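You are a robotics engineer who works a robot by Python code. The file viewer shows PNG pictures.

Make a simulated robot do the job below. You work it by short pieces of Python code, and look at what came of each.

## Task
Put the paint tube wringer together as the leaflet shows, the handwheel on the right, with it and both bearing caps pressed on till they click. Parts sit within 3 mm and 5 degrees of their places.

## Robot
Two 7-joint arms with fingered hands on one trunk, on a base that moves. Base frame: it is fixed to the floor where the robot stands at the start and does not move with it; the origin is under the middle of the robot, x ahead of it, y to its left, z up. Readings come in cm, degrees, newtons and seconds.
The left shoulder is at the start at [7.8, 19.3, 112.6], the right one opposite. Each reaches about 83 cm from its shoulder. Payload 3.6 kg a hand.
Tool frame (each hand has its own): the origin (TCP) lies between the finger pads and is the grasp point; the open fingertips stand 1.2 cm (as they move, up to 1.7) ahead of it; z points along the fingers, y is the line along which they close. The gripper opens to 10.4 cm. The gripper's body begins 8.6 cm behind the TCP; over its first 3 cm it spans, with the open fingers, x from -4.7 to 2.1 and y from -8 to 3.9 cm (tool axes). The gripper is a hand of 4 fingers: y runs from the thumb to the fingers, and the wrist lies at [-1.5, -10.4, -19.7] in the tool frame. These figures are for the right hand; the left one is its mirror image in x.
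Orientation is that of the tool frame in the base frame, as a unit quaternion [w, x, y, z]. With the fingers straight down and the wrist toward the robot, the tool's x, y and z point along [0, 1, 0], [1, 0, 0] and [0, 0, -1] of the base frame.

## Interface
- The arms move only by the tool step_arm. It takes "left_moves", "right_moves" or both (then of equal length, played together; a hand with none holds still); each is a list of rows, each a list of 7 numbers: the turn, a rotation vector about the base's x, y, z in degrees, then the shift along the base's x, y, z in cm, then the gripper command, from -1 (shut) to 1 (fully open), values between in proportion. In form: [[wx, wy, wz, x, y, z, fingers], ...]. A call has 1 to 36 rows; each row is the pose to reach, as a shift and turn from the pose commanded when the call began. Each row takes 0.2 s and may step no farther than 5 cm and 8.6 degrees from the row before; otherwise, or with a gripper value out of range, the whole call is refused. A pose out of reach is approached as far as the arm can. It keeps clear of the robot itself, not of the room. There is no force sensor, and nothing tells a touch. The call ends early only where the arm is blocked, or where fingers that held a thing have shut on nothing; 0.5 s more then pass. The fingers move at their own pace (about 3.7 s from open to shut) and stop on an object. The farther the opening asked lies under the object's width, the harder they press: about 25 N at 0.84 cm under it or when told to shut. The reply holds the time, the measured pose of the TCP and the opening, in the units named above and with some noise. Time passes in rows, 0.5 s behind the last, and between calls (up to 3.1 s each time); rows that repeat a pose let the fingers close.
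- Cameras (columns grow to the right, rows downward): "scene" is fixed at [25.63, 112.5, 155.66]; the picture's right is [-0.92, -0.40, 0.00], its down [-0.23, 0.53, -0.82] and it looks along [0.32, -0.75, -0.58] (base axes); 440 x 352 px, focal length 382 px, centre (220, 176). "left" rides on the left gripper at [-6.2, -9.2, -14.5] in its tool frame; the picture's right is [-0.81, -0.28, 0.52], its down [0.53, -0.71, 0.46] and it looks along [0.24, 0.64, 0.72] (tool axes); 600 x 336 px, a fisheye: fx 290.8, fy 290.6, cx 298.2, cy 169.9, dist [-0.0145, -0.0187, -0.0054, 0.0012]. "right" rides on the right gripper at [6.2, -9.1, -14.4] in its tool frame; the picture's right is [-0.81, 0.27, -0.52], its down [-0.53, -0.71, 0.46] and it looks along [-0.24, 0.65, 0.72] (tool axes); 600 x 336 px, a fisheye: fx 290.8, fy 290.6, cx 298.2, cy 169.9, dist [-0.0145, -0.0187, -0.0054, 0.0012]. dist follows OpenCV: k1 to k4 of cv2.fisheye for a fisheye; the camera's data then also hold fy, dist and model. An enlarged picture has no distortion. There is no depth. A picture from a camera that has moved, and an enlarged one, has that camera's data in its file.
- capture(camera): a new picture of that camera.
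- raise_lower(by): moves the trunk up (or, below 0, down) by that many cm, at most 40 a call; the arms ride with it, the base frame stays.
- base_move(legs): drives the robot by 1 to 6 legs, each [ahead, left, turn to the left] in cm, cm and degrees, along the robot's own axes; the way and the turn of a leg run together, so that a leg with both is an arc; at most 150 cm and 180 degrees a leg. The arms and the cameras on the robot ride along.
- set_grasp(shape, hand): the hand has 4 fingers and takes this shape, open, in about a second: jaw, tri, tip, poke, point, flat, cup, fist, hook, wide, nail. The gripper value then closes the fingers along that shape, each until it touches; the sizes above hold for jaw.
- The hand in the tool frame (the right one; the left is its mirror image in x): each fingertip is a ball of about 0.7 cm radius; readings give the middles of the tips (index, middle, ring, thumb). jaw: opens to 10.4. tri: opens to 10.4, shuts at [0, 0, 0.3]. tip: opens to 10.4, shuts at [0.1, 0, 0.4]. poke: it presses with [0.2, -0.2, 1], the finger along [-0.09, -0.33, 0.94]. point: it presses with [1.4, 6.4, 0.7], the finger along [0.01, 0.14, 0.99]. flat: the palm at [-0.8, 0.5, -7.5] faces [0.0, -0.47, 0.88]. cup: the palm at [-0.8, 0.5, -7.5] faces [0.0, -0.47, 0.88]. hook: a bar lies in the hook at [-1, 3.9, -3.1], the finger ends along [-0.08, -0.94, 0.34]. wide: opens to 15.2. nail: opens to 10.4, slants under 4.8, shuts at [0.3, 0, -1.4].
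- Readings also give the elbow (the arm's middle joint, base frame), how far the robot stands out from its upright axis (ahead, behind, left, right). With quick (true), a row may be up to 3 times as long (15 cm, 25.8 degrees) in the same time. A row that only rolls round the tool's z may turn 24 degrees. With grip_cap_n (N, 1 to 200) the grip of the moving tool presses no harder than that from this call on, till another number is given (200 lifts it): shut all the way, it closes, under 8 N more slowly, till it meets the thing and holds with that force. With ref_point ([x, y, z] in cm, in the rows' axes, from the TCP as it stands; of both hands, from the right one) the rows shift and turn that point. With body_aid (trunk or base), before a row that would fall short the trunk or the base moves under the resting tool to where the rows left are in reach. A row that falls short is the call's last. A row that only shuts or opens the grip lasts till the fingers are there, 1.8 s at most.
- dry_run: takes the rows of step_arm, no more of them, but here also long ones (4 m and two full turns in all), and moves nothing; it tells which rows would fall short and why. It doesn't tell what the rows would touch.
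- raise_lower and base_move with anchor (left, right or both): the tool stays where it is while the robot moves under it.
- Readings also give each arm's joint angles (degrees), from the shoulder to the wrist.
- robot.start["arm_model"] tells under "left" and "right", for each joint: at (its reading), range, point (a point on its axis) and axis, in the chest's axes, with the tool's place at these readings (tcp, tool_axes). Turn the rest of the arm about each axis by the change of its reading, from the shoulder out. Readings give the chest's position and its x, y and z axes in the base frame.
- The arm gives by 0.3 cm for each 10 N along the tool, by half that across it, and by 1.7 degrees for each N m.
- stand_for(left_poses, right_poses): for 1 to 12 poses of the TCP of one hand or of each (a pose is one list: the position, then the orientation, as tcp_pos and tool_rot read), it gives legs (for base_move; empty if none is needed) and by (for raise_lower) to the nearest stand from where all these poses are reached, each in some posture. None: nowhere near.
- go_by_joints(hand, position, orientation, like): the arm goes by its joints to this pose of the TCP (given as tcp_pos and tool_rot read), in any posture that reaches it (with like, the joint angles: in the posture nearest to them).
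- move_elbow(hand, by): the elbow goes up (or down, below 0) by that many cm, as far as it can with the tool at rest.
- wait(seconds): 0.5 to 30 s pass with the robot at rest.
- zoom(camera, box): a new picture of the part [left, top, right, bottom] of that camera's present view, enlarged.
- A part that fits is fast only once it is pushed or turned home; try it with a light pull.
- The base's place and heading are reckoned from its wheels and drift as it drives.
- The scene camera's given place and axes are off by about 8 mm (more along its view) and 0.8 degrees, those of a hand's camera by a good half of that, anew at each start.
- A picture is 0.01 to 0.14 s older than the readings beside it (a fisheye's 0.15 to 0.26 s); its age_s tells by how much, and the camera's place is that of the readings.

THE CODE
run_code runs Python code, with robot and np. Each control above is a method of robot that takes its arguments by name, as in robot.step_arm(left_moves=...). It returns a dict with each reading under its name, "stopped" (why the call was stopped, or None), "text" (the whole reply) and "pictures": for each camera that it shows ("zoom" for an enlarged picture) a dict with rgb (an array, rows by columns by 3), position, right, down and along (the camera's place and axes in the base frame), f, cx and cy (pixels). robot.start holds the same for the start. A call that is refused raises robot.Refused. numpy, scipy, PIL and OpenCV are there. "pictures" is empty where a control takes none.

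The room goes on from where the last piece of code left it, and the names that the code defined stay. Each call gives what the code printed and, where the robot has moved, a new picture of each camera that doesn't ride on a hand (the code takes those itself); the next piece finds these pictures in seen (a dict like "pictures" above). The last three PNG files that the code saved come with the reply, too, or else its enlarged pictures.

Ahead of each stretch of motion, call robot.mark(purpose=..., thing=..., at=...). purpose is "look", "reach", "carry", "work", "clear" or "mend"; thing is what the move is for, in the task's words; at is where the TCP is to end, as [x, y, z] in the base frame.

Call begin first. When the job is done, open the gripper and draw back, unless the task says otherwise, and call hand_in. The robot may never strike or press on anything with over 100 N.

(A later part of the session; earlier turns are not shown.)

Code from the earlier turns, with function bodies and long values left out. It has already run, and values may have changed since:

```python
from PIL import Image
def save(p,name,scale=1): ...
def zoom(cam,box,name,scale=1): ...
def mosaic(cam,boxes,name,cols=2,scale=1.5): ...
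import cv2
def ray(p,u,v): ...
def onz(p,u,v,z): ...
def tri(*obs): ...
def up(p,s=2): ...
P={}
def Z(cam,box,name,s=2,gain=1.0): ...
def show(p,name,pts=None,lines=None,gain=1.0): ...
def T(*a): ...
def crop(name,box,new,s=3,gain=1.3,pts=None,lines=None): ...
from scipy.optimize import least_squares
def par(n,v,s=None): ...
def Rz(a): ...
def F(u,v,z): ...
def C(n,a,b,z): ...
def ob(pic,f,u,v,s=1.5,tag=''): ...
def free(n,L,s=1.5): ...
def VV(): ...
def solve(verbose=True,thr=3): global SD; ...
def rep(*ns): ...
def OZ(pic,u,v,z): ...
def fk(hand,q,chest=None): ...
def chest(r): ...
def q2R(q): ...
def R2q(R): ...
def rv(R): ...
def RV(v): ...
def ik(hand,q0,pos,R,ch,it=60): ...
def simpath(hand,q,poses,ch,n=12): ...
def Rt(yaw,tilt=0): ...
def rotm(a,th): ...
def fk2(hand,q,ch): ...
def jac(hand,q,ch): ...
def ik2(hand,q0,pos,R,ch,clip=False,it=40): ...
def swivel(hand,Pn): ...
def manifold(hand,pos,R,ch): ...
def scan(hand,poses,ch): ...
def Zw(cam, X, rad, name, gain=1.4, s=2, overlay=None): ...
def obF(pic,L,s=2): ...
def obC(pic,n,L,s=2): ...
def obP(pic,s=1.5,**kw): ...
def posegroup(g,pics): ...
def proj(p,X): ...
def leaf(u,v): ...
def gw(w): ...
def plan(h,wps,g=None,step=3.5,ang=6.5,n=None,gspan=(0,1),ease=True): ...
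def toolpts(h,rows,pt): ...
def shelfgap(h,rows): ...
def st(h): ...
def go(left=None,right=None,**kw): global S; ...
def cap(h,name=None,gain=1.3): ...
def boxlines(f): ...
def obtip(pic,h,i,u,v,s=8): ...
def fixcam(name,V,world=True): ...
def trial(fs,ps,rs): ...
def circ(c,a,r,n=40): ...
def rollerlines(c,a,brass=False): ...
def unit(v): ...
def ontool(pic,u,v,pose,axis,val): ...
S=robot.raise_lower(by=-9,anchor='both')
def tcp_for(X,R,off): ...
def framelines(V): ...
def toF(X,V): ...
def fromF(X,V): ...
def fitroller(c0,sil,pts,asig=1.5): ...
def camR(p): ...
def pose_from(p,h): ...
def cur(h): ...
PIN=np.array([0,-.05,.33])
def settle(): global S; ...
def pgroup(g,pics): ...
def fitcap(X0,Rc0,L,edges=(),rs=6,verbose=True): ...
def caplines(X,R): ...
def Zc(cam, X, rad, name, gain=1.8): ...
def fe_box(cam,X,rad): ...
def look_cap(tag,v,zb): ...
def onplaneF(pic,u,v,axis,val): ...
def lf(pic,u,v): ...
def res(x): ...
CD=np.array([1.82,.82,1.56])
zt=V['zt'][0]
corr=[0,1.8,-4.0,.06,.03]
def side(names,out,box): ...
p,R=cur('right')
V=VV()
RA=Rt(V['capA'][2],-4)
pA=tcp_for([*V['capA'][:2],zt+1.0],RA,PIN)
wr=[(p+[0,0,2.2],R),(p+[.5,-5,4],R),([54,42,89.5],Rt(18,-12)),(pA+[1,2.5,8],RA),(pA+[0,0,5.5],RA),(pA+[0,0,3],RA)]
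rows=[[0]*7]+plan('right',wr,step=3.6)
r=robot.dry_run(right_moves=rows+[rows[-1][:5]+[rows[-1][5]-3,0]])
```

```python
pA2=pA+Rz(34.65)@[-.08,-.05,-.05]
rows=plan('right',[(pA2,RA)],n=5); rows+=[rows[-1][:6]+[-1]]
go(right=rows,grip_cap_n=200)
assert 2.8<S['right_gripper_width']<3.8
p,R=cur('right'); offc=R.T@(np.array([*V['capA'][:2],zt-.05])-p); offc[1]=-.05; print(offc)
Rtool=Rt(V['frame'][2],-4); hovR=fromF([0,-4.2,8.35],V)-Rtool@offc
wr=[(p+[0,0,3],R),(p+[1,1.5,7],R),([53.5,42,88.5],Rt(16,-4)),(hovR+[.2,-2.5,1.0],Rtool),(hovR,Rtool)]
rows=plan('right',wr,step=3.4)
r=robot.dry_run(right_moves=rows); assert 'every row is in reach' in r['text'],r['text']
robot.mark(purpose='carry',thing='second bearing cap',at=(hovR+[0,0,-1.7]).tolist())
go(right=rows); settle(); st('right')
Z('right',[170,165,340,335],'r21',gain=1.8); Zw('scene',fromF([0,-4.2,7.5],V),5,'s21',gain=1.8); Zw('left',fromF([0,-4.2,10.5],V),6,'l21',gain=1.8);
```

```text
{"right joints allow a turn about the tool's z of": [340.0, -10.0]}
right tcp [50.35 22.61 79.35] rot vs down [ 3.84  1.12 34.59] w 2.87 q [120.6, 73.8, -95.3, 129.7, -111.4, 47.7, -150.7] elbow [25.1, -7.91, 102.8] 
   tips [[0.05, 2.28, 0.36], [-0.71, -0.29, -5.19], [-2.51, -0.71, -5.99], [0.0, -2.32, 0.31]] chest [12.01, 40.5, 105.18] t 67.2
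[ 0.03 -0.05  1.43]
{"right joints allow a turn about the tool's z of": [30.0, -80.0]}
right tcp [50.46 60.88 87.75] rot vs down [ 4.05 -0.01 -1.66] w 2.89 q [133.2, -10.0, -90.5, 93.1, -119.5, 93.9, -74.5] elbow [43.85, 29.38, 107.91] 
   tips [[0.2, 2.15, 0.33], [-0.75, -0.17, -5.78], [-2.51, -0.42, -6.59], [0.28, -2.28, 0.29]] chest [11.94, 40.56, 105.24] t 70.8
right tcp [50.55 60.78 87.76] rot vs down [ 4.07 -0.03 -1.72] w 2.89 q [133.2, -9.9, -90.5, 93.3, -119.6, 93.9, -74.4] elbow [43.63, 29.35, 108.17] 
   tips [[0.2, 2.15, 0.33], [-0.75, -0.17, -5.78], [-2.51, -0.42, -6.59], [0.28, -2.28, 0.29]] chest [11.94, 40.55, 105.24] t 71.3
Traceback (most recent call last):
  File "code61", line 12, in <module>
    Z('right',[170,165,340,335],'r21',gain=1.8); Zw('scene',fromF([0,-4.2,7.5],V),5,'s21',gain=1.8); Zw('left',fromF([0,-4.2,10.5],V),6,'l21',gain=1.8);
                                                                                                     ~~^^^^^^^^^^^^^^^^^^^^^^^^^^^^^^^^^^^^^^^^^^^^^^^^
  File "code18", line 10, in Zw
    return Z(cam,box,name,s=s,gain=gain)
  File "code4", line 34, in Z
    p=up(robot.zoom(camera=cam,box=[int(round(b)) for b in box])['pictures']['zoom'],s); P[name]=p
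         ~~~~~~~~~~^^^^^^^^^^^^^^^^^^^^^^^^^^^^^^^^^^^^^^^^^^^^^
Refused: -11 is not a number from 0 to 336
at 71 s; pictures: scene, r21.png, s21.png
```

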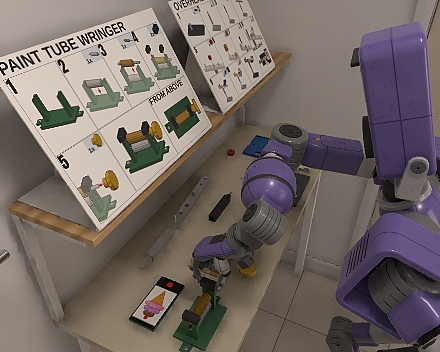

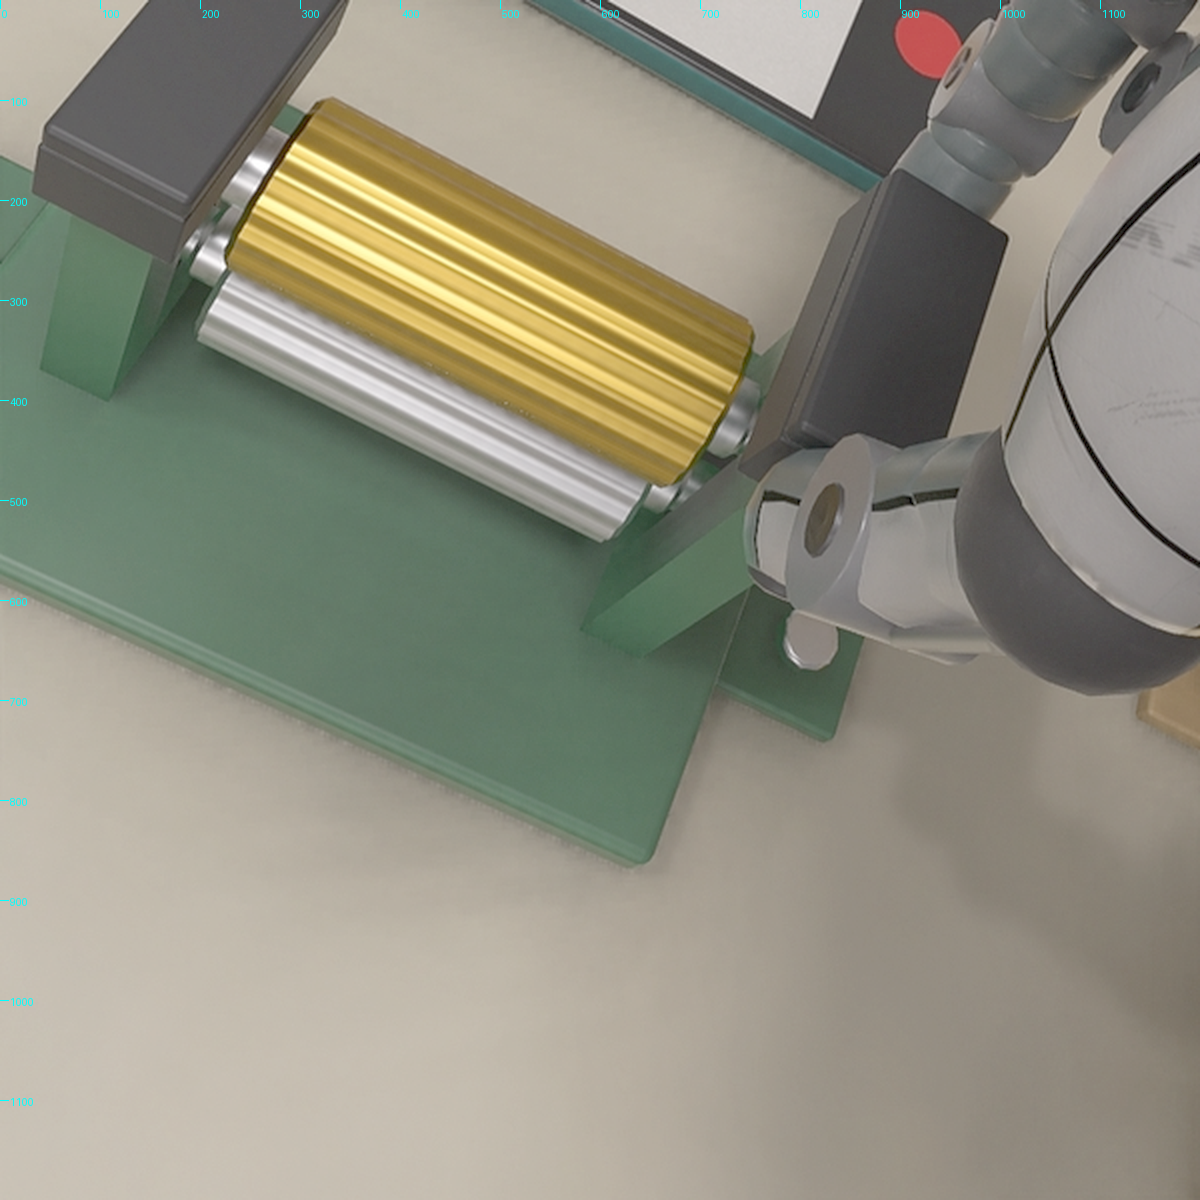

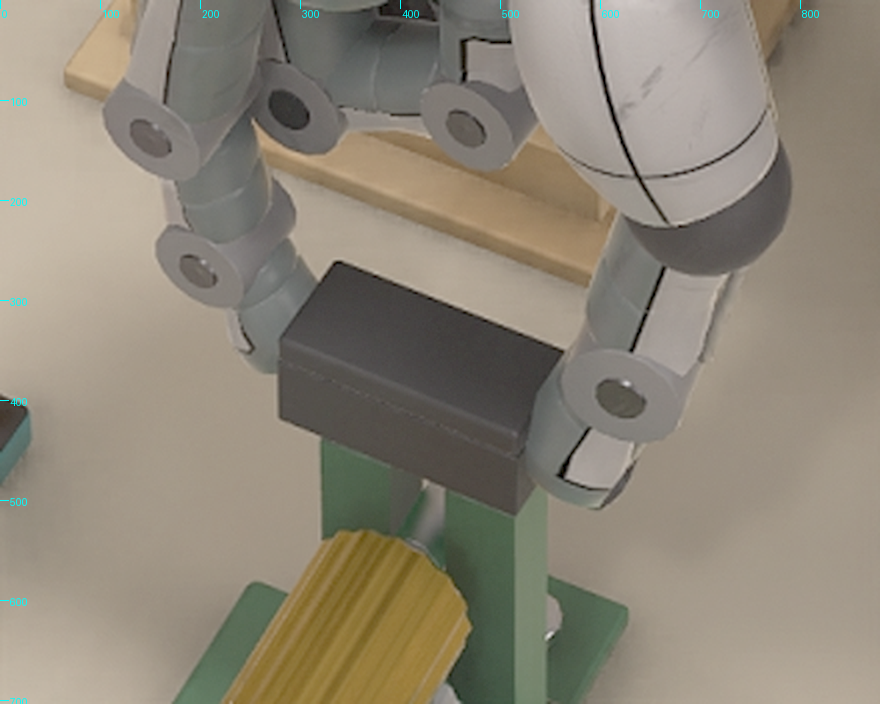

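```python
pl=robot.capture(camera='left')['pictures']['left']; print(proj(pl,[fromF([0,-4.2,8],V),fromF([0,-8,6],V),fromF([0,-4.2,1],V)])); save(pl,'l.png',1.5)
u=proj(pl,fromF([0,-5,7],V))[0][0]
Z('left',[u-35,0,u+35,12],'l21',gain=1.8);
```

```text
[[397.32 -41.25]
 [422.27 -39.25]
 [415.62   1.95]]
at 71 s; pictures: l.png, l21.png
```

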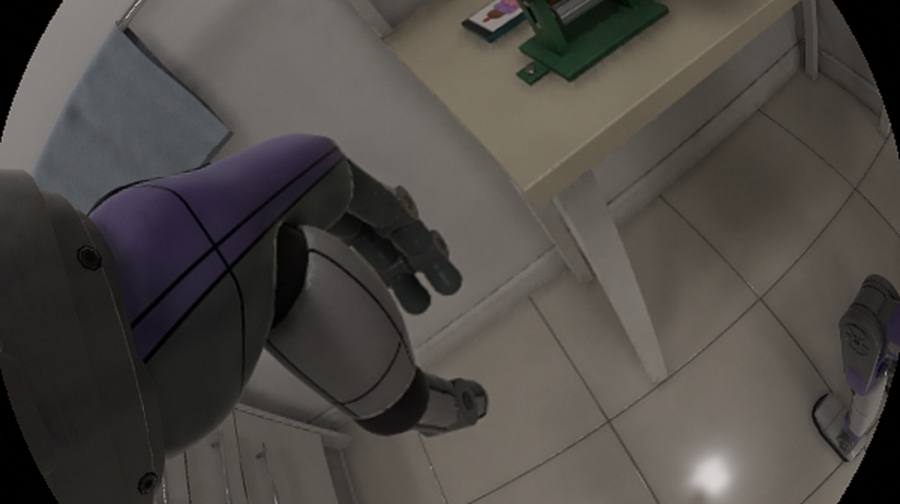

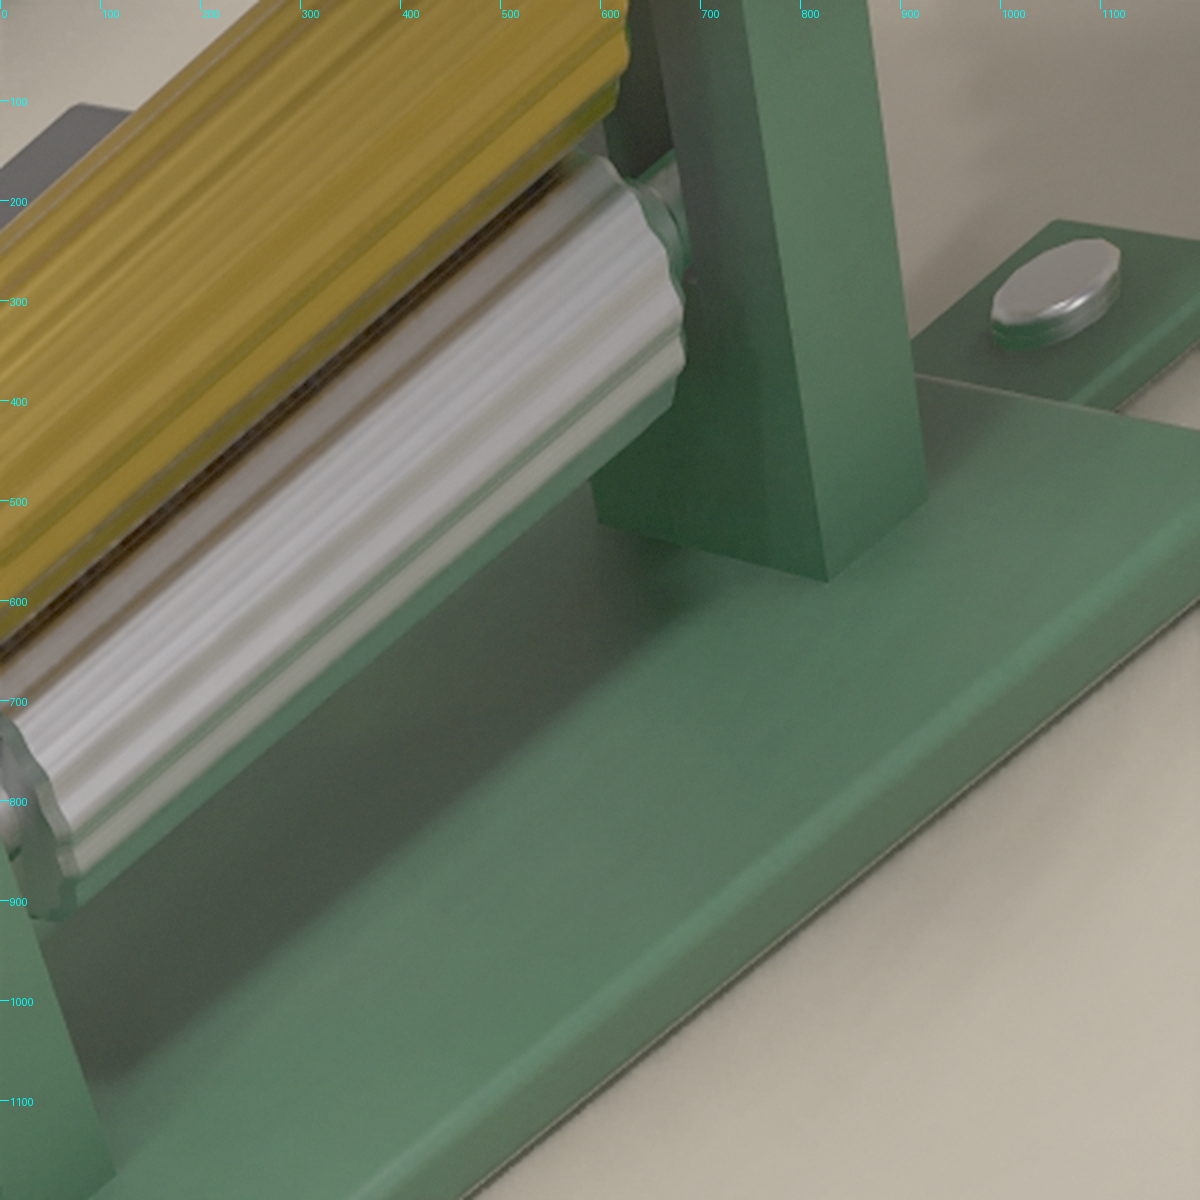

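```python
Z('left',[340,0,480,12],'l21',gain=1.8); P['l21'].update({k:P['l11'][k] for k in ('position','right','down','along','pose')})
pgroup('pr21',['r21'])
obF('r21',[((-2,2,0),41,369),((-2,1,0),107,402),((-2,-1,0),581,629),((-2,-2,0),639,658)],2); obP('r21',2,scr_corner=(812,120),screwR=(812,637))
for cc,u,v in [((-1,1,0),31,191),((-1,-1,0),170,265),((-1,1,1),43,127),((-1,-1,1),189,202)]:
    ob('r21',(lambda cc:(lambda V:fromF(CD*cc+[0,4.2,V['fd'][6]-.96],V)))(cc),u,v,3,'capL')
solve(); rep('pr21','right','zt','frame'); V=VV(); zt=V['zt'][0]
X,Rc=fitcap(fromF([0,-4.2,8.35],V),Rz(V['frame'][2]),[('s21',(1,1,1),278,341),('s21',(1,-1,1),337,258),('s21',(-1,1,1),516,435),('s21',(1,1,0),279,418),('s21',(-1,1,0),516,516),
 ('r21',(1,1,1),901,166),('r21',(1,-1,1),1010,237),('r21',(-1,1,1),797,424),('r21',(-1,1,0),739,467),('r21',(1,1,0),843,216)],[('r21',(1,-1,1),(-1,-1,1),947,436),('s21',(1,-1,1),(-1,-1,1),560,350)])
print(toF(X,V))
for k in ['l21','s21','r21']: show(fixcam(k,V),'o_'+k,lines=caplines(X,Rc)+framelines(V),gain=1.8)
```

```text
rms 0.5019338342064786
pr21 [-0.1   0.06 -0.    0.06  0.01  0.02] +- [0.07 0.06 0.07 0.1  0.1  0.09]
right [-0.06  0.02 -1.19  0.51  0.32  0.2 ] +- [0.08 0.06 0.14 0.1  0.09 0.09]
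zt [78.] +- [0.16]
frame [50.61 65.19 -1.65] +- [0.1  0.06 0.08]
cap dev [ 0.04  0.21  0.05  2.27  0.36 -1.48] +- [0.02 0.02 0.03 0.63 0.41 0.29] max res 1.4
[ 0.03 -3.99  8.4 ]
at 71 s; pictures: o_l21.png, o_s21.png, o_r21.png
```

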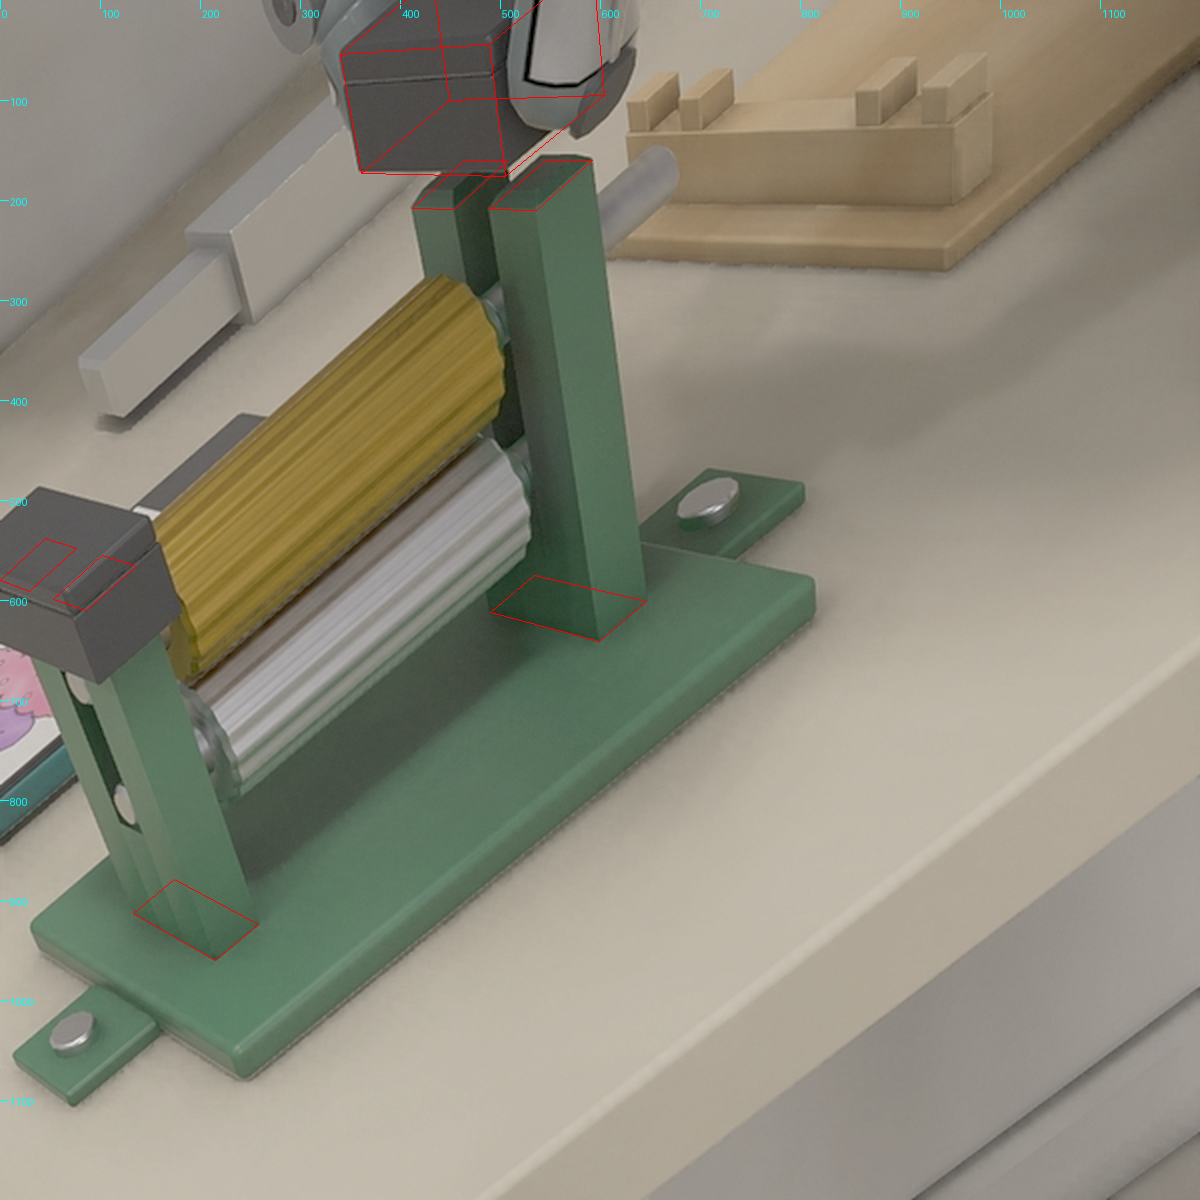

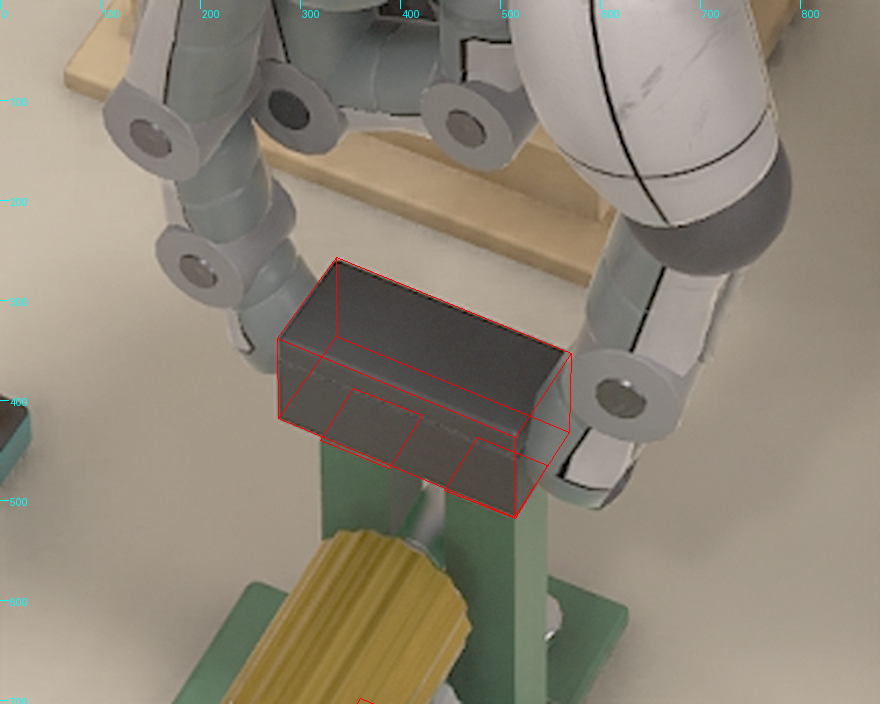

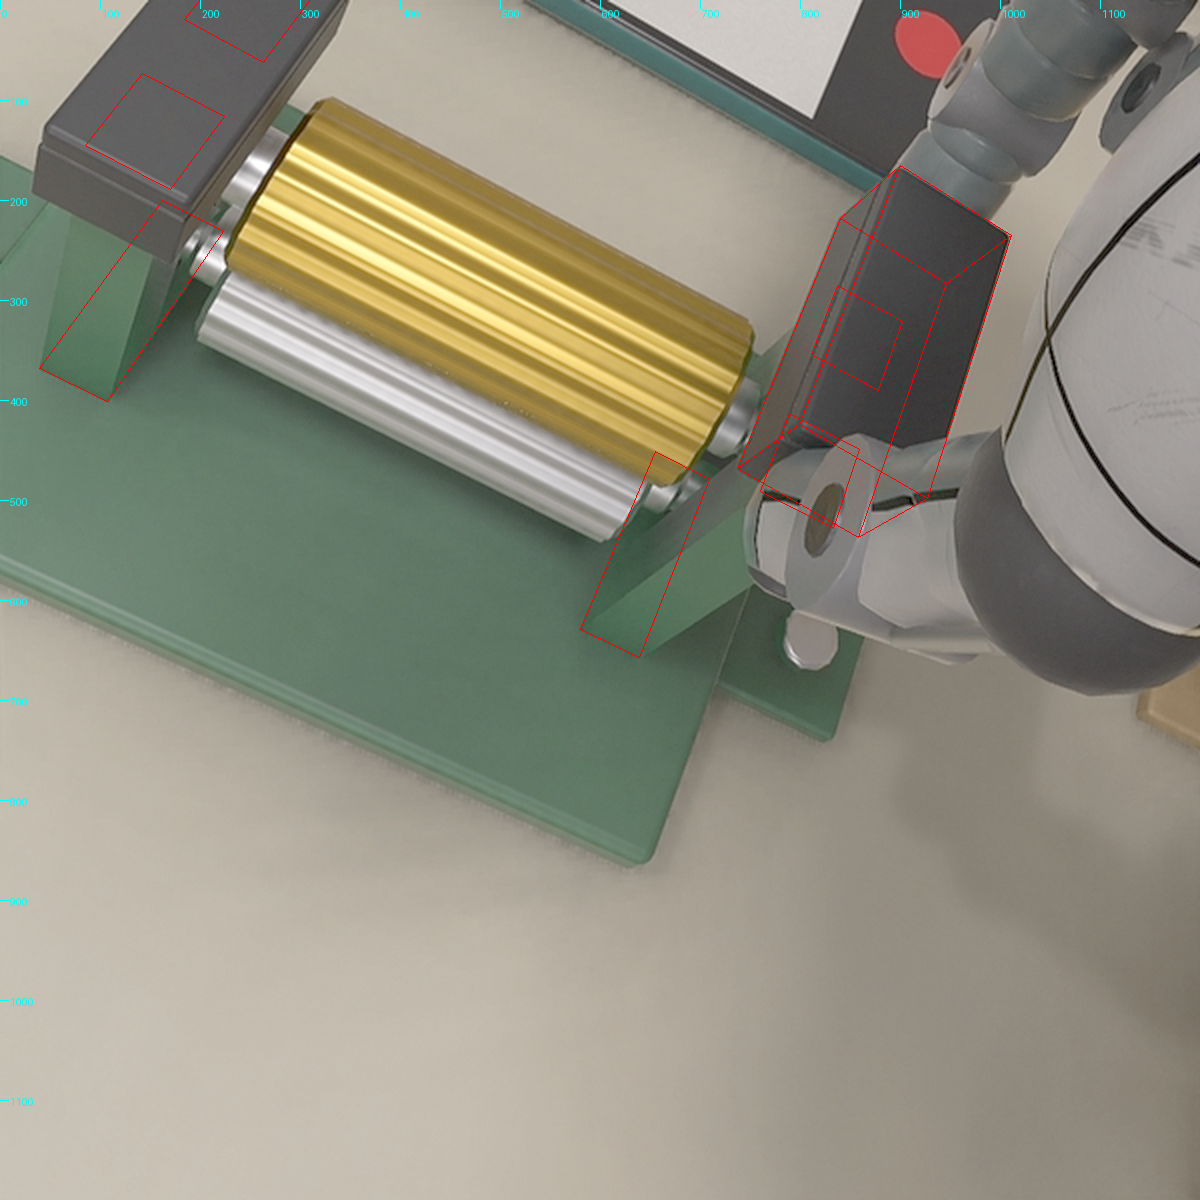

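```python
def look2(tag,zb):
    V=VV(); v=-4.2
    Zw('scene',fromF([0,v,7.5],V),5,'s'+tag,gain=1.8); Z('left',[340,0,480,12],'l'+tag+'w',gain=1.8)
    P['l'+tag+'w'].update({k:P['l11'][k] for k in ('position','right','down','along','pose')})
    pts=[fromF([a*CD[0],v+b*CD[1],zb+z*CD[2]],V) for a in (1,-1) for b in (1,-1) for z in (0,1)]+[F(-2,-1,0)(V)]
    crop('l'+tag+'w',[250,0,750,400],'l'+tag,s=2)
    import os; os.remove('l'+tag+'w.png')
    for k in 'sl': show(fixcam(k+tag,V),k+tag,pts=pts,gain=1.8)
p,R=cur('right')
corr=[-2.2,-.3,1.3,-.05,-.2]
rows=[[k*c for c in corr]+[-dz,-1] for k,dz in ((.7,.12),(1,.3),(1,.5),(1,.75),(1,1.0),(1,1.3))]
go(right=rows,ref_point=(X-p).tolist()); settle(); st('right'); look2('22',7.1)
```

```text
{"right joints allow a turn about the tool's z of": [20.0, -80.0]}
right tcp [50.48 60.76 86.4 ] rot vs down [ 2.12 -0.45 -0.44] w 2.89 q [132.7, -10.6, -92.3, 92.9, -120.2, 93.4, -75.6] elbow [43.51, 29.66, 107.52] 
   tips [[0.2, 2.15, 0.33], [-0.75, -0.17, -5.78], [-2.51, -0.42, -6.59], [0.28, -2.28, 0.29]] chest [11.94, 40.55, 105.24] t 72.9
right tcp [50.47 60.75 86.38] rot vs down [ 2.11 -0.45 -0.44] w 2.89 q [132.6, -10.6, -92.4, 92.9, -120.2, 93.4, -75.6] elbow [43.51, 29.66, 107.52] 
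   tips [[0.2, 2.15, 0.33], [-0.75, -0.17, -5.78], [-2.51, -0.42, -6.59], [0.28, -2.28, 0.29]] chest [11.94, 40.55, 105.24] t 73.4
at 73 s; pictures: scene, s22.png, l22.png
```

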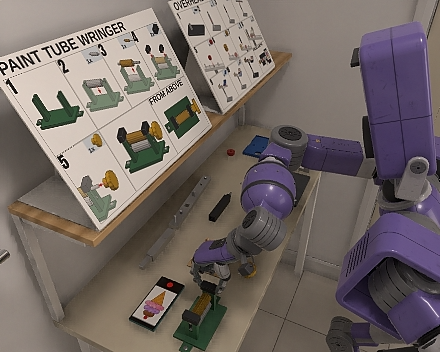

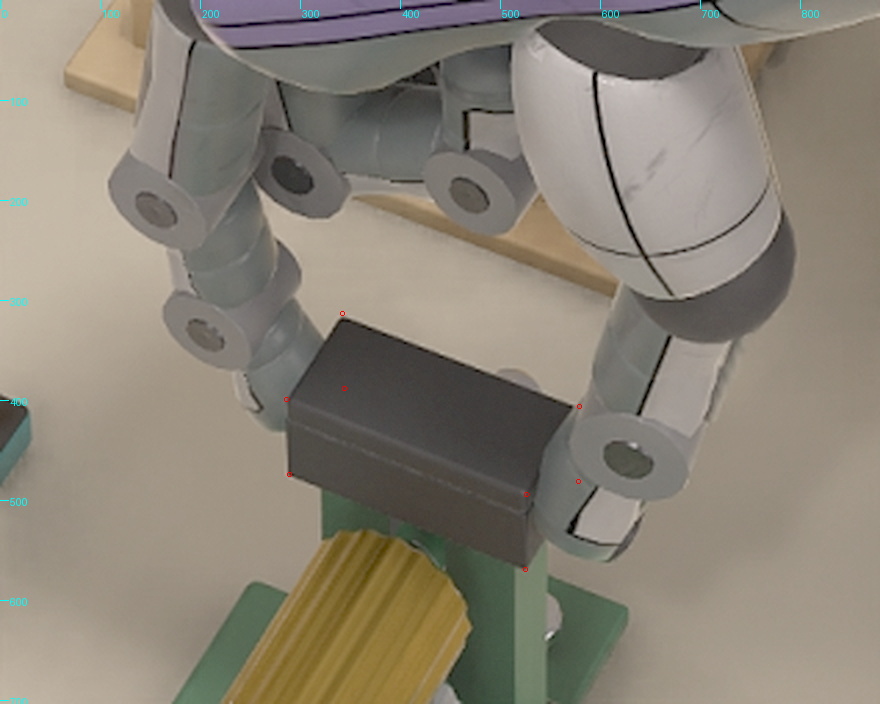

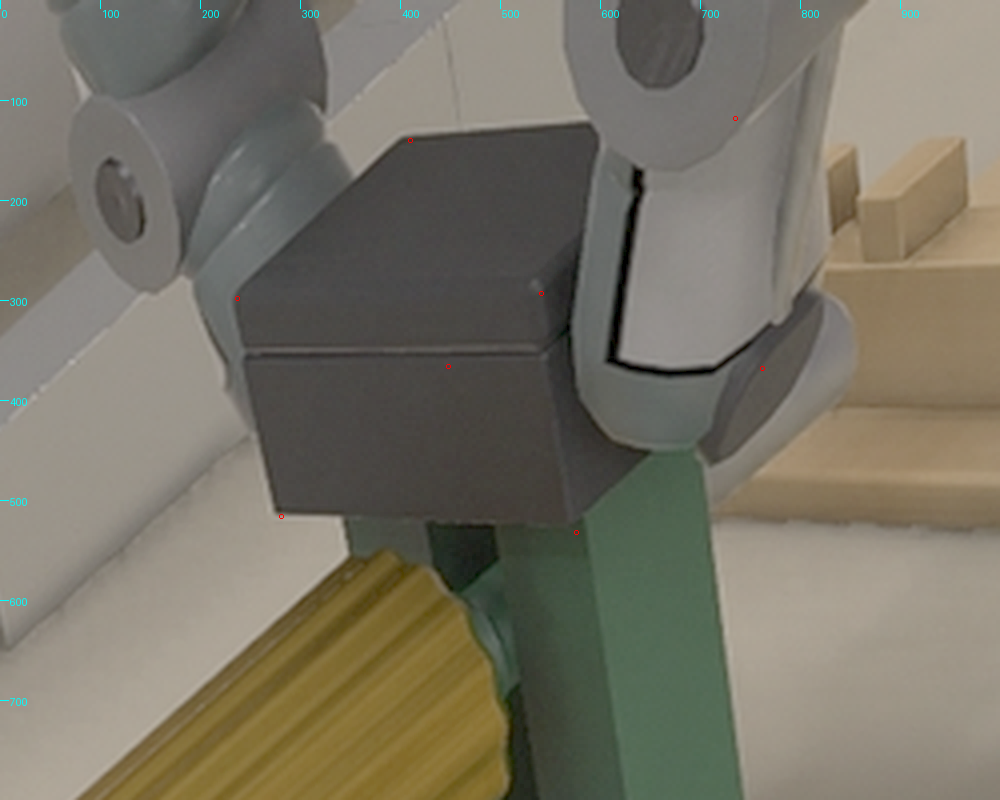

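```python
p0_,R=cur('right')
robot.mark(purpose='work',thing='second bearing cap: press on till it clicks',at=(p0_+[0,0,-.9]).tolist())
go(right=[[0,0,0,0,0,-dz,-1] for dz in (.25,.5,.75,1.0,1.25,1.5,1.7)]); settle(); st('right'); look2('23',6.65)
load=cur('right')[0][2]-(p0_[2]-1.7); print('arm gave',load)
go(right=[[0,0,0,0,0,k*(load+.1),-1] for k in (.4,.75,1)])
robot.mark(purpose='work',thing='second bearing cap: light pull to check it',at=(cur('right')[0]+[0,0,.45]).tolist())
go(right=[[0,0,0,0,0,dz,-1] for dz in (0,.05,.15,.3,.45)],grip_cap_n=2.5); settle(); st('right'); look2('24',6.65)
print('commanded z',p0_[2]-1.7+load+.1+.45)
```

```text
{"right joints allow a turn about the tool's z of": [20.0, -80.0]}
right tcp [50.47 60.74 85.63] rot vs down [ 2.3  -0.8  -0.48] w 3.0 q [131.9, -10.6, -93.4, 93.0, -121.3, 92.7, -74.8] elbow [43.24, 30.06, 107.29] 
   tips [[0.2, 2.15, 0.33], [-0.75, -0.17, -5.78], [-2.51, -0.42, -6.59], [0.19, -2.35, 0.24]] chest [11.86, 40.44, 105.41] t 75.2
right tcp [50.46 60.76 85.59] rot vs down [ 2.29 -0.81 -0.5 ] w 3.09 q [131.8, -10.7, -93.4, 93.0, -121.4, 92.7, -74.7] elbow [43.42, 29.83, 106.98] 
   tips [[0.2, 2.15, 0.33], [-0.75, -0.17, -5.78], [-2.51, -0.42, -6.59], [0.02, -2.35, 0.18]] chest [11.86, 40.45, 105.4] t 75.7
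arm gave 0.9046238624261207
{"right joints allow a turn about the tool's z of": [20.0, -80.0]}
right tcp [50.56 60.75 85.77] rot vs down [ 2.12 -0.53 -0.53] w 3.05 q [132.1, -10.7, -93.2, 93.1, -120.9, 93.0, -74.8] elbow [43.77, 29.87, 107.26] 
   tips [[0.2, 2.15, 0.33], [-0.75, -0.17, -5.78], [-2.51, -0.42, -6.59], [0.02, -2.35, 0.18]] chest [12.05, 40.57, 105.34] t 76.5
{"right joints allow a turn about the tool's z of": [20.0, -80.0]}
right tcp [50.54 60.77 86.02] rot vs down [ 2.05 -0.31 -0.41] w 3.05 q [132.4, -10.8, -92.9, 92.8, -120.5, 93.0, -75.3] elbow [43.46, 30.2, 107.43] 
   tips [[0.01, 2.43, 0.5], [-0.83, -0.23, -5.54], [-2.44, -0.5, -6.2], [0.07, -2.47, 0.23]] chest [12.06, 40.57, 105.35] t 78.0
right tcp [50.55 60.76 86.05] rot vs down [ 2.05 -0.31 -0.42] w 3.05 q [132.4, -10.7, -92.9, 92.8, -120.4, 93.1, -75.3] elbow [43.6, 30.0, 107.71] 
   tips [[0.01, 2.43, 0.5], [-0.75, -0.28, -5.28], [-2.51, -0.56, -6.12], [0.07, -2.47, 0.23]] chest [12.06, 40.58, 105.35] t 78.5
commanded z 86.1362925557791
at 78 s; pictures: scene, l23.png, s24.png, l24.png
```

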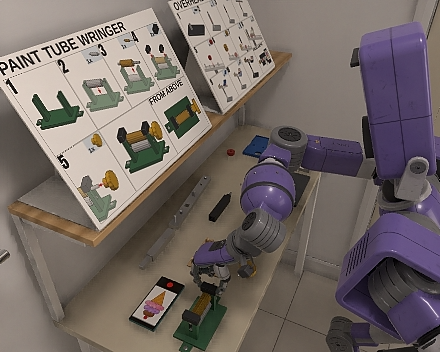

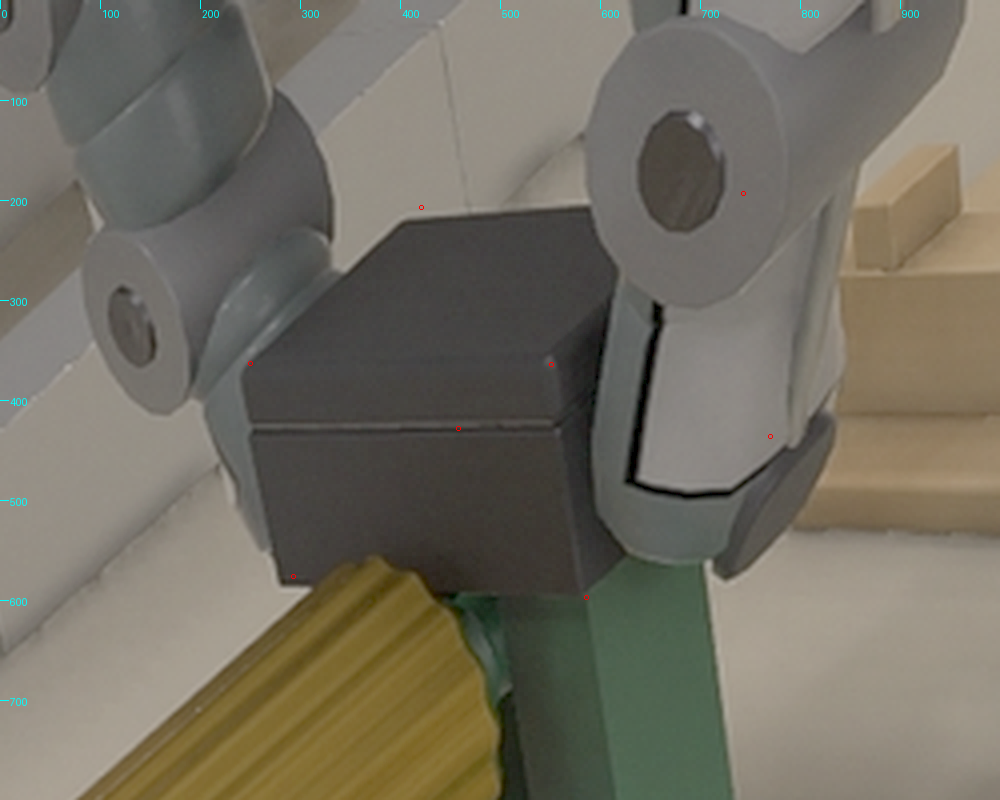

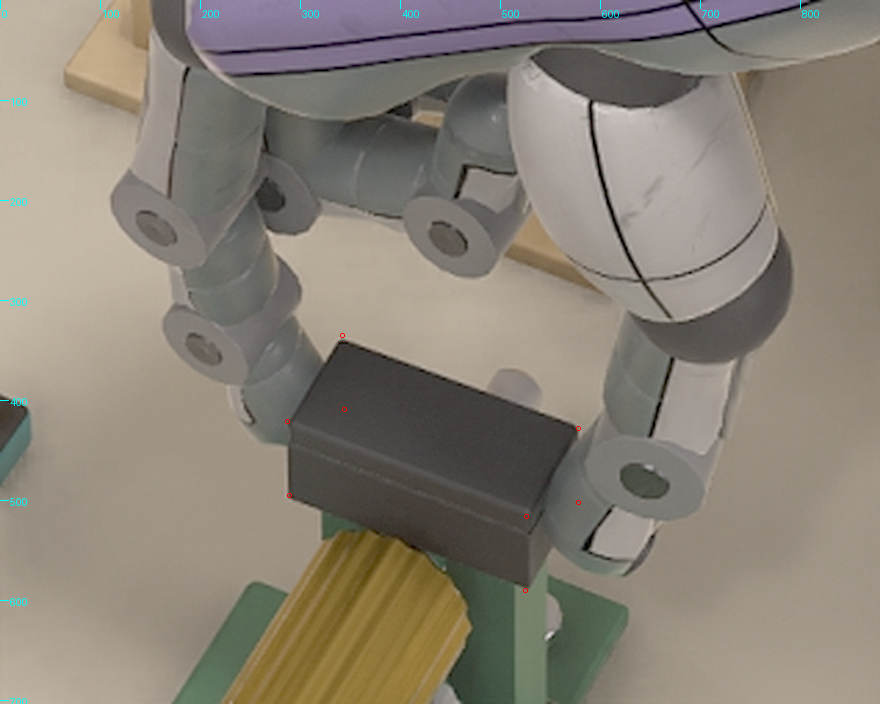

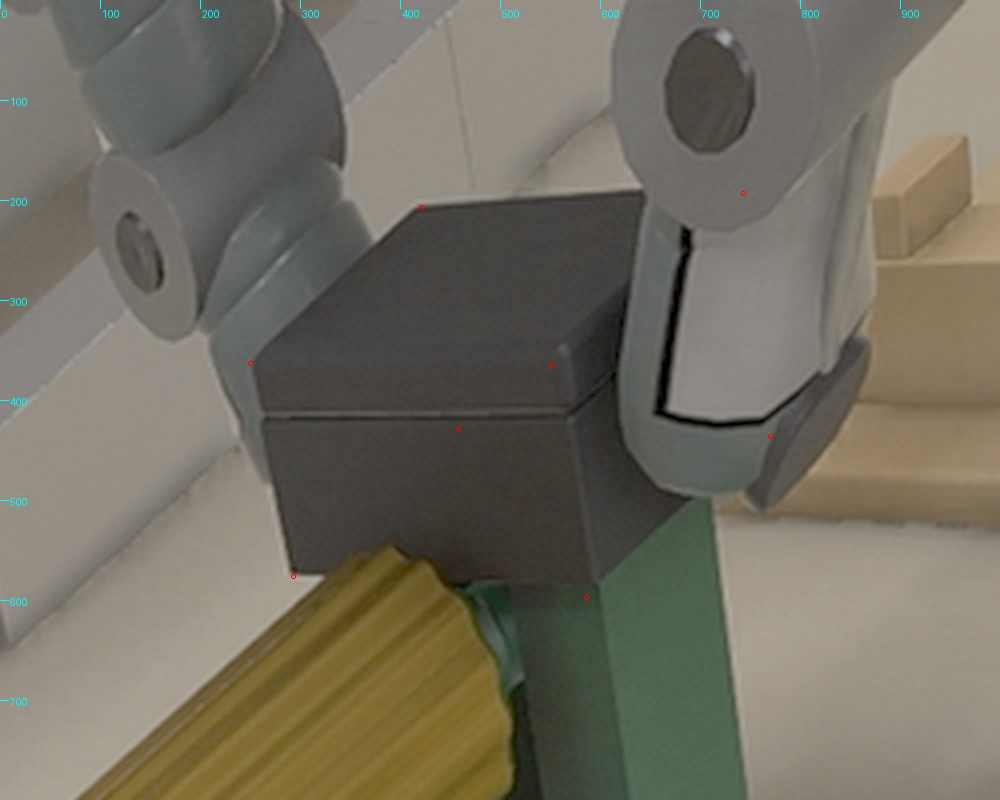

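```python
def shift(a,b,box):
    A=cv2.cvtColor(P[a]['rgb'],cv2.COLOR_RGB2GRAY).astype(np.float32);B=cv2.cvtColor(P[b]['rgb'],cv2.COLOR_RGB2GRAY).astype(np.float32)
    l,t,r,bt=box; m=cv2.matchTemplate(B[t-25:bt+25,l-25:r+25],A[t:bt,l:r],cv2.TM_CCOEFF_NORMED); _,v,_,loc=cv2.minMaxLoc(m); return loc[0]-25,loc[1]-25,round(v,2)
print('cap shift px',shift('s23','s24',(275,460,520,600)),shift('s18','s19',(270,460,510,600)))
V=VV(); zt=V['zt'][0]; W0=V['wheel'].copy(); print(W0)
cr=[OZ('r1_rol',u,v,zt+2.85) for u,v in [(421,705),(490,720),(543,767),(562,832),(547,898),(498,951),(427,978),(352,965),(295,917),(272,848)]]
cr=np.array(cr); s=least_squares(lambda x:np.linalg.norm(cr[:,:2]-x[:2],axis=1)-x[2],[46,47.5,2.3]); print(s.x)
az=np.degrees(np.arctan2(cr[:,1]-s.x[1],cr[:,0]-s.x[0])); print(az%30)
Wc=np.r_[(s.x[:2]+W0[:2])/2,zt]
ch=chest(S); fy=V['frame'][2]
def Rins(b,g): return Rz(fy)@RV([0,g,0])@RV([90,0,0])@Rt(0,b)
for b,g,psi in [(25,15,0),(35,15,0),(25,15,25),(35,15,25),(30,45,25)]:
    print(b,g,psi)
    simpath('right',S['right_joint angles'],[('up',[50,57,90],Rt(0,0)),('hov',Wc+[0,0,6],Rt(psi,b)),('pick',Wc+[0,0,2.6],Rt(psi,b)),('lift',Wc+[2,0,9],Rt(psi,b)),('pre',fromF([0,-11,5.95],V),Rins(b,g)),('ins',fromF([0,-7.5,5.95],V),Rins(b,g))],ch)
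```

```text
cap shift px (0, 0, 0.99) (0, 0, 0.99)
[45.82 47.56 80.81]
[45.87 47.54  2.29]
[0.54 0.94 0.26 0.56 1.67 2.22 2.3  2.3  2.05 2.13]
25 15 0
up       err 0.00 q [ 136.   -5.  -89.  100. -115.   97.  -77.] elbow [ 44.  27. 110.] min y,z 27.0 108.0 wrist [ 40.  56. 110.] d 43.2
hov      err 0.02 q [ 136.   -6. -100.  109. -110.  111.  -77.] elbow [ 44.  28. 109.] min y,z 27.0 109.0 wrist [ 35.  55. 103.] d 39.7
pick     err 0.00 q [ 133.   -7. -104.  108. -113.  109.  -75.] elbow [ 44.  28. 107.] min y,z 28.0 107.0 wrist [35. 55. 99.] d 40.0
lift     err 0.01 q [ 139.   -5.  -98.  106. -109.  111.  -82.] elbow [ 44.  27. 111.] min y,z 27.0 108.0 wrist [ 37.  55. 106.] d 40.8
pre      err 0.01 q [  97.   32.  -82.  124. -156.   49.  -44.] elbow [38.  7. 91.] min y,z 7.0 91.0 wrist [41. 36. 93.] d 33.2
ins      err 0.00 q [  97.   25.  -82.  120. -158.   52.  -43.] elbow [40. 11. 90.] min y,z 8.0 90.0 wrist [42. 39. 93.] d 35.0
35 15 0
up       err 0.00 q [ 136.   -5.  -89.  100. -115.   97.  -77.] elbow [ 44.  27. 110.] min y,z 27.0 108.0 wrist [ 40.  56. 110.] d 43.2
hov      err 0.02 q [ 137.  -13. -103.  102. -107.  115.  -82.] elbow [ 43.  31. 109.] min y,z 27.0 109.0 wrist [ 35.  58. 101.] d 42.4
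pick     err 0.00 q [ 134.  -14. -107.  101. -110.  113.  -80.] elbow [ 43.  32. 107.] min y,z 31.0 107.0 wrist [35. 58. 98.] d 42.8
lift     err 0.01 q [ 140.  -11. -101.   99. -107.  115.  -87.] elbow [ 43.  30. 111.] min y,z 30.0 108.0 wrist [ 37.  58. 104.] d 43.4
pre      err 0.00 q [ 104.   29.  -84.  123. -145.   56.  -51.] elbow [40.  9. 94.] min y,z 9.0 94.0 wrist [42. 37. 96.] d 33.7
ins      err 0.00 q [ 104.   22.  -84.  119. -146.   58.  -49.] elbow [42. 12. 94.] min y,z 9.0 94.0 wrist [42. 41. 96.] d 35.6
25 15 25
up       err 0.00 q [ 136.   -5.  -89.  100. -115.   97.  -77.] elbow [ 44.  27. 110.] min y,z 27.0 108.0 wrist [ 40.  56. 110.] d 43.2
hov      err 0.02 q [ 139.    1. -102.  122. -121.   99.  -92.] elbow [ 44.  24. 111.] min y,z 24.0 110.0 wrist [ 33.  49. 103.] d 34.4
pick     err 0.00 q [ 136.   -1. -107.  121. -125.   97.  -89.] elbow [ 45.  24. 109.] min y,z 24.0 109.0 wrist [33. 49. 99.] d 34.7
lift     err 0.01 q [ 142.    3.  -99.  119. -118.   97.  -97.] elbow [ 44.  23. 112.] min y,z 23.0 109.0 wrist [ 35.  49. 106.] d 35.6
pre      err 0.01 q [  95.   32.  -80.  124. -156.   50.  -46.] elbow [38.  7. 90.] min y,z 7.0 90.0 wrist [41. 36. 93.] d 33.2
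ins      err 0.00 q [  95.   25.  -80.  120. -157.   53.  -45.] elbow [39. 11. 90.] min y,z 8.0 90.0 wrist [42. 39. 93.] d 35.0
35 15 25
up       err 0.00 q [ 136.   -5.  -89.  100. -115.   97.  -77.] elbow [ 44.  27. 110.] min y,z 27.0 108.0 wrist [ 40.  56. 110.] d 43.2
hov      err 0.00 q [ 141.   -7. -105.  118. -119.  104.  -93.] elbow [ 44.  28. 111.] min y,z 27.0 110.0 wrist [ 32.  52. 101.] d 36.2
pick     err 0.00 q [ 137.   -8. -110.  116. -122.  103.  -91.] elbow [ 44.  29. 109.] min y,z 28.0 109.0 wrist [32. 52. 98.] d 36.6
lift     err 0.01 q [ 144.   -4. -102.  115. -117.  103.  -99.] elbow [ 43.  26. 113.] min y,z 26.0 110.0 wrist [ 34.  52. 104.] d 37.1
pre      err 0.01 q [ 104.   29.  -83.  123. -145.   57.  -51.] elbow [40.  9. 94.] min y,z 9.0 94.0 wrist [42. 37. 96.] d 33.7
ins      err 0.00 q [ 104.   22.  -83.  119. -146.   59.  -50.] elbow [42. 12. 93.] min y,z 9.0 93.0 wrist [42. 41. 96.] d 35.6
30 45 25
up       err 0.00 q [ 136.   -5.  -89.  100. -115.   97.  -77.] elbow [ 44.  27. 110.] min y,z 27.0 108.0 wrist [ 40.  56. 110.] d 43.2
hov      err 0.02 q [ 140.   -3. -104.  120. -120.  101.  -93.] elbow [ 44.  26. 111.] min y,z 26.0 110.0 wrist [ 33.  51. 102.] d 35.3
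pick     err 0.00 q [ 137.   -4. -108.  119. -124.  100.  -90.] elbow [ 44.  27. 109.] min y,z 26.0 109.0 wrist [33. 51. 98.] d 35.7
lift     err 0.01 q [ 143.   -1. -101.  117. -117.  100.  -98.] elbow [ 44.  25. 113.] min y,z 25.0 109.0 wrist [ 35.  51. 105.] d 36.3
pre      err 0.01 q [ 102.   29.  -76.  112. -110.   55.  -57.] elbow [40.  9. 93.] min y,z 9.0 93.0 wrist [48. 36. 97.] d 38.5
ins      err 0.00 q [ 103.   22.  -77.  108. -113.   55.  -54.] elbow [42. 12. 93.] min y,z 9.0 93.0 wrist [49. 40. 97.] d 40.1
at 78 s; pictures: none, as the robot has not moved
```

```python
BETA=40; RW=Rt(16.5,BETA); pW=tcp_for(Wc+[0,0,2.42],RW,PIN)
p,R=cur('right')
wr=[(p+[0,0,2.0],R),(p+[-.8,-3,3.2],Rt(2,4)),(pW+[.5,1.2,6.5],Rt(14,32)),(pW+[0,0,2.8],RW)]
rows=[[0]*7]+plan('right',wr,step=3)
for i,r in enumerate(rows): r[6]=gw(5.0 if i==0 else 5.9)
simpath('right',S['right_joint angles'],[('w',a,b) for a,b in wr]+[('pick',pW,RW),('lift',pW+[1,0,6],RW),('pre',fromF([0,-10.5,5.95],V),Rins(BETA,15)),('ins',fromF([0,-7.5,5.95],V),Rins(BETA,15))],ch)
r=robot.dry_run(right_moves=rows+[rows[-1][:5]+[rows[-1][5]-2.8,0]]); assert 'every row is in reach' in r['text'],r['text']
print(toolpts('right',rows,[2.3,4.5,-7])[-3:],pW+RW@[2.3,4.5,-7])
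robot.mark(purpose='reach',thing='handwheel (after letting go of the second cap)',at=pW.tolist())
go(right=rows,grip_cap_n=20); settle(); st('right')
def wheellines(c,a):  # c: hub end centre, a: from hub to face
    return [circ(c+a*t,a,r) for t,r in [(0,1.07),(1.6,1.07),(1.8,2.3),(2.8,2.3)]]
Z('right',[170,150,350,330],'r25',gain=1.6); Zw('scene',Wc+[0,0,3],7,'s25',gain=1.6)
for k in ('r25','s25'): show(fixcam(k,V),k,lines=wheellines(Wc,np.array([0,0,1.])),gain=1.6)
```

```text
w        err 0.00 q [ 134.  -11.  -91.   92. -119.   94.  -77.] elbow [ 44.  30. 109.] min y,z 30.0 108.0 wrist [ 40.  59. 108.] d 45.8
w        err 0.00 q [ 137.   -8.  -90.   96. -115.   98.  -81.] elbow [ 44.  29. 110.] min y,z 29.0 109.0 wrist [ 39.  57. 109.] d 44.4
w        err 0.02 q [ 142.   -9.  -99.  109. -111.  109.  -91.] elbow [ 43.  29. 112.] min y,z 29.0 110.0 wrist [ 34.  55. 105.] d 39.6
w        err 0.00 q [ 139.  -13. -107.  109. -114.  110.  -91.] elbow [ 43.  31. 110.] min y,z 29.0 110.0 wrist [ 33.  56. 100.] d 39.6
pick     err 0.00 q [ 137.  -14. -110.  108. -116.  109.  -89.] elbow [ 43.  32. 109.] min y,z 31.0 109.0 wrist [33. 56. 97.] d 40.0
lift     err 0.00 q [ 143.  -11. -103.  108. -112.  110.  -95.] elbow [ 43.  30. 112.] min y,z 30.0 109.0 wrist [ 34.  56. 103.] d 39.9
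pre      err 0.00 q [ 107.   27.  -84.  121. -140.   60.  -54.] elbow [42. 10. 95.] min y,z 10.0 95.0 wrist [43. 39. 98.] d 34.5
ins      err 0.00 q [ 108.   21.  -84.  117. -141.   62.  -53.] elbow [42. 13. 95.] min y,z 10.0 95.0 wrist [43. 42. 98.] d 36.2
[[49.01 55.35 90.91]
 [48.56 55.13 88.55]
 [48.37 55.05 87.35]] [48.37 55.05 84.55]
{"right joints allow a turn about the tool's z of": [20.0, -70.0]}
right tcp [45.76 47.7  83.59] rot vs down [-40.02  -5.89  15.74] w 5.7 q [135.4, -11.8, -103.4, 109.3, -117.5, 115.3, -93.4] elbow [43.58, 30.49, 107.76] 
   tips [[0.0, 3.59, 0.38], [-0.84, -0.39, -4.8], [-2.51, -0.72, -5.43], [0.01, -3.72, 0.28]] chest [12.07, 40.59, 105.0] t 82.1
right tcp [45.75 47.72 83.56] rot vs down [-39.98  -5.77  15.75] w 5.7 q [135.4, -11.7, -103.4, 109.3, -117.4, 115.3, -93.4] elbow [43.58, 30.49, 107.76] 
   tips [[0.0, 3.59, 0.38], [-0.84, -0.39, -4.8], [-2.51, -0.72, -5.43], [0.01, -3.72, 0.28]] chest [12.08, 40.59, 105.0] t 82.6
at 83 s; pictures: scene, r25.png, s25.png
```

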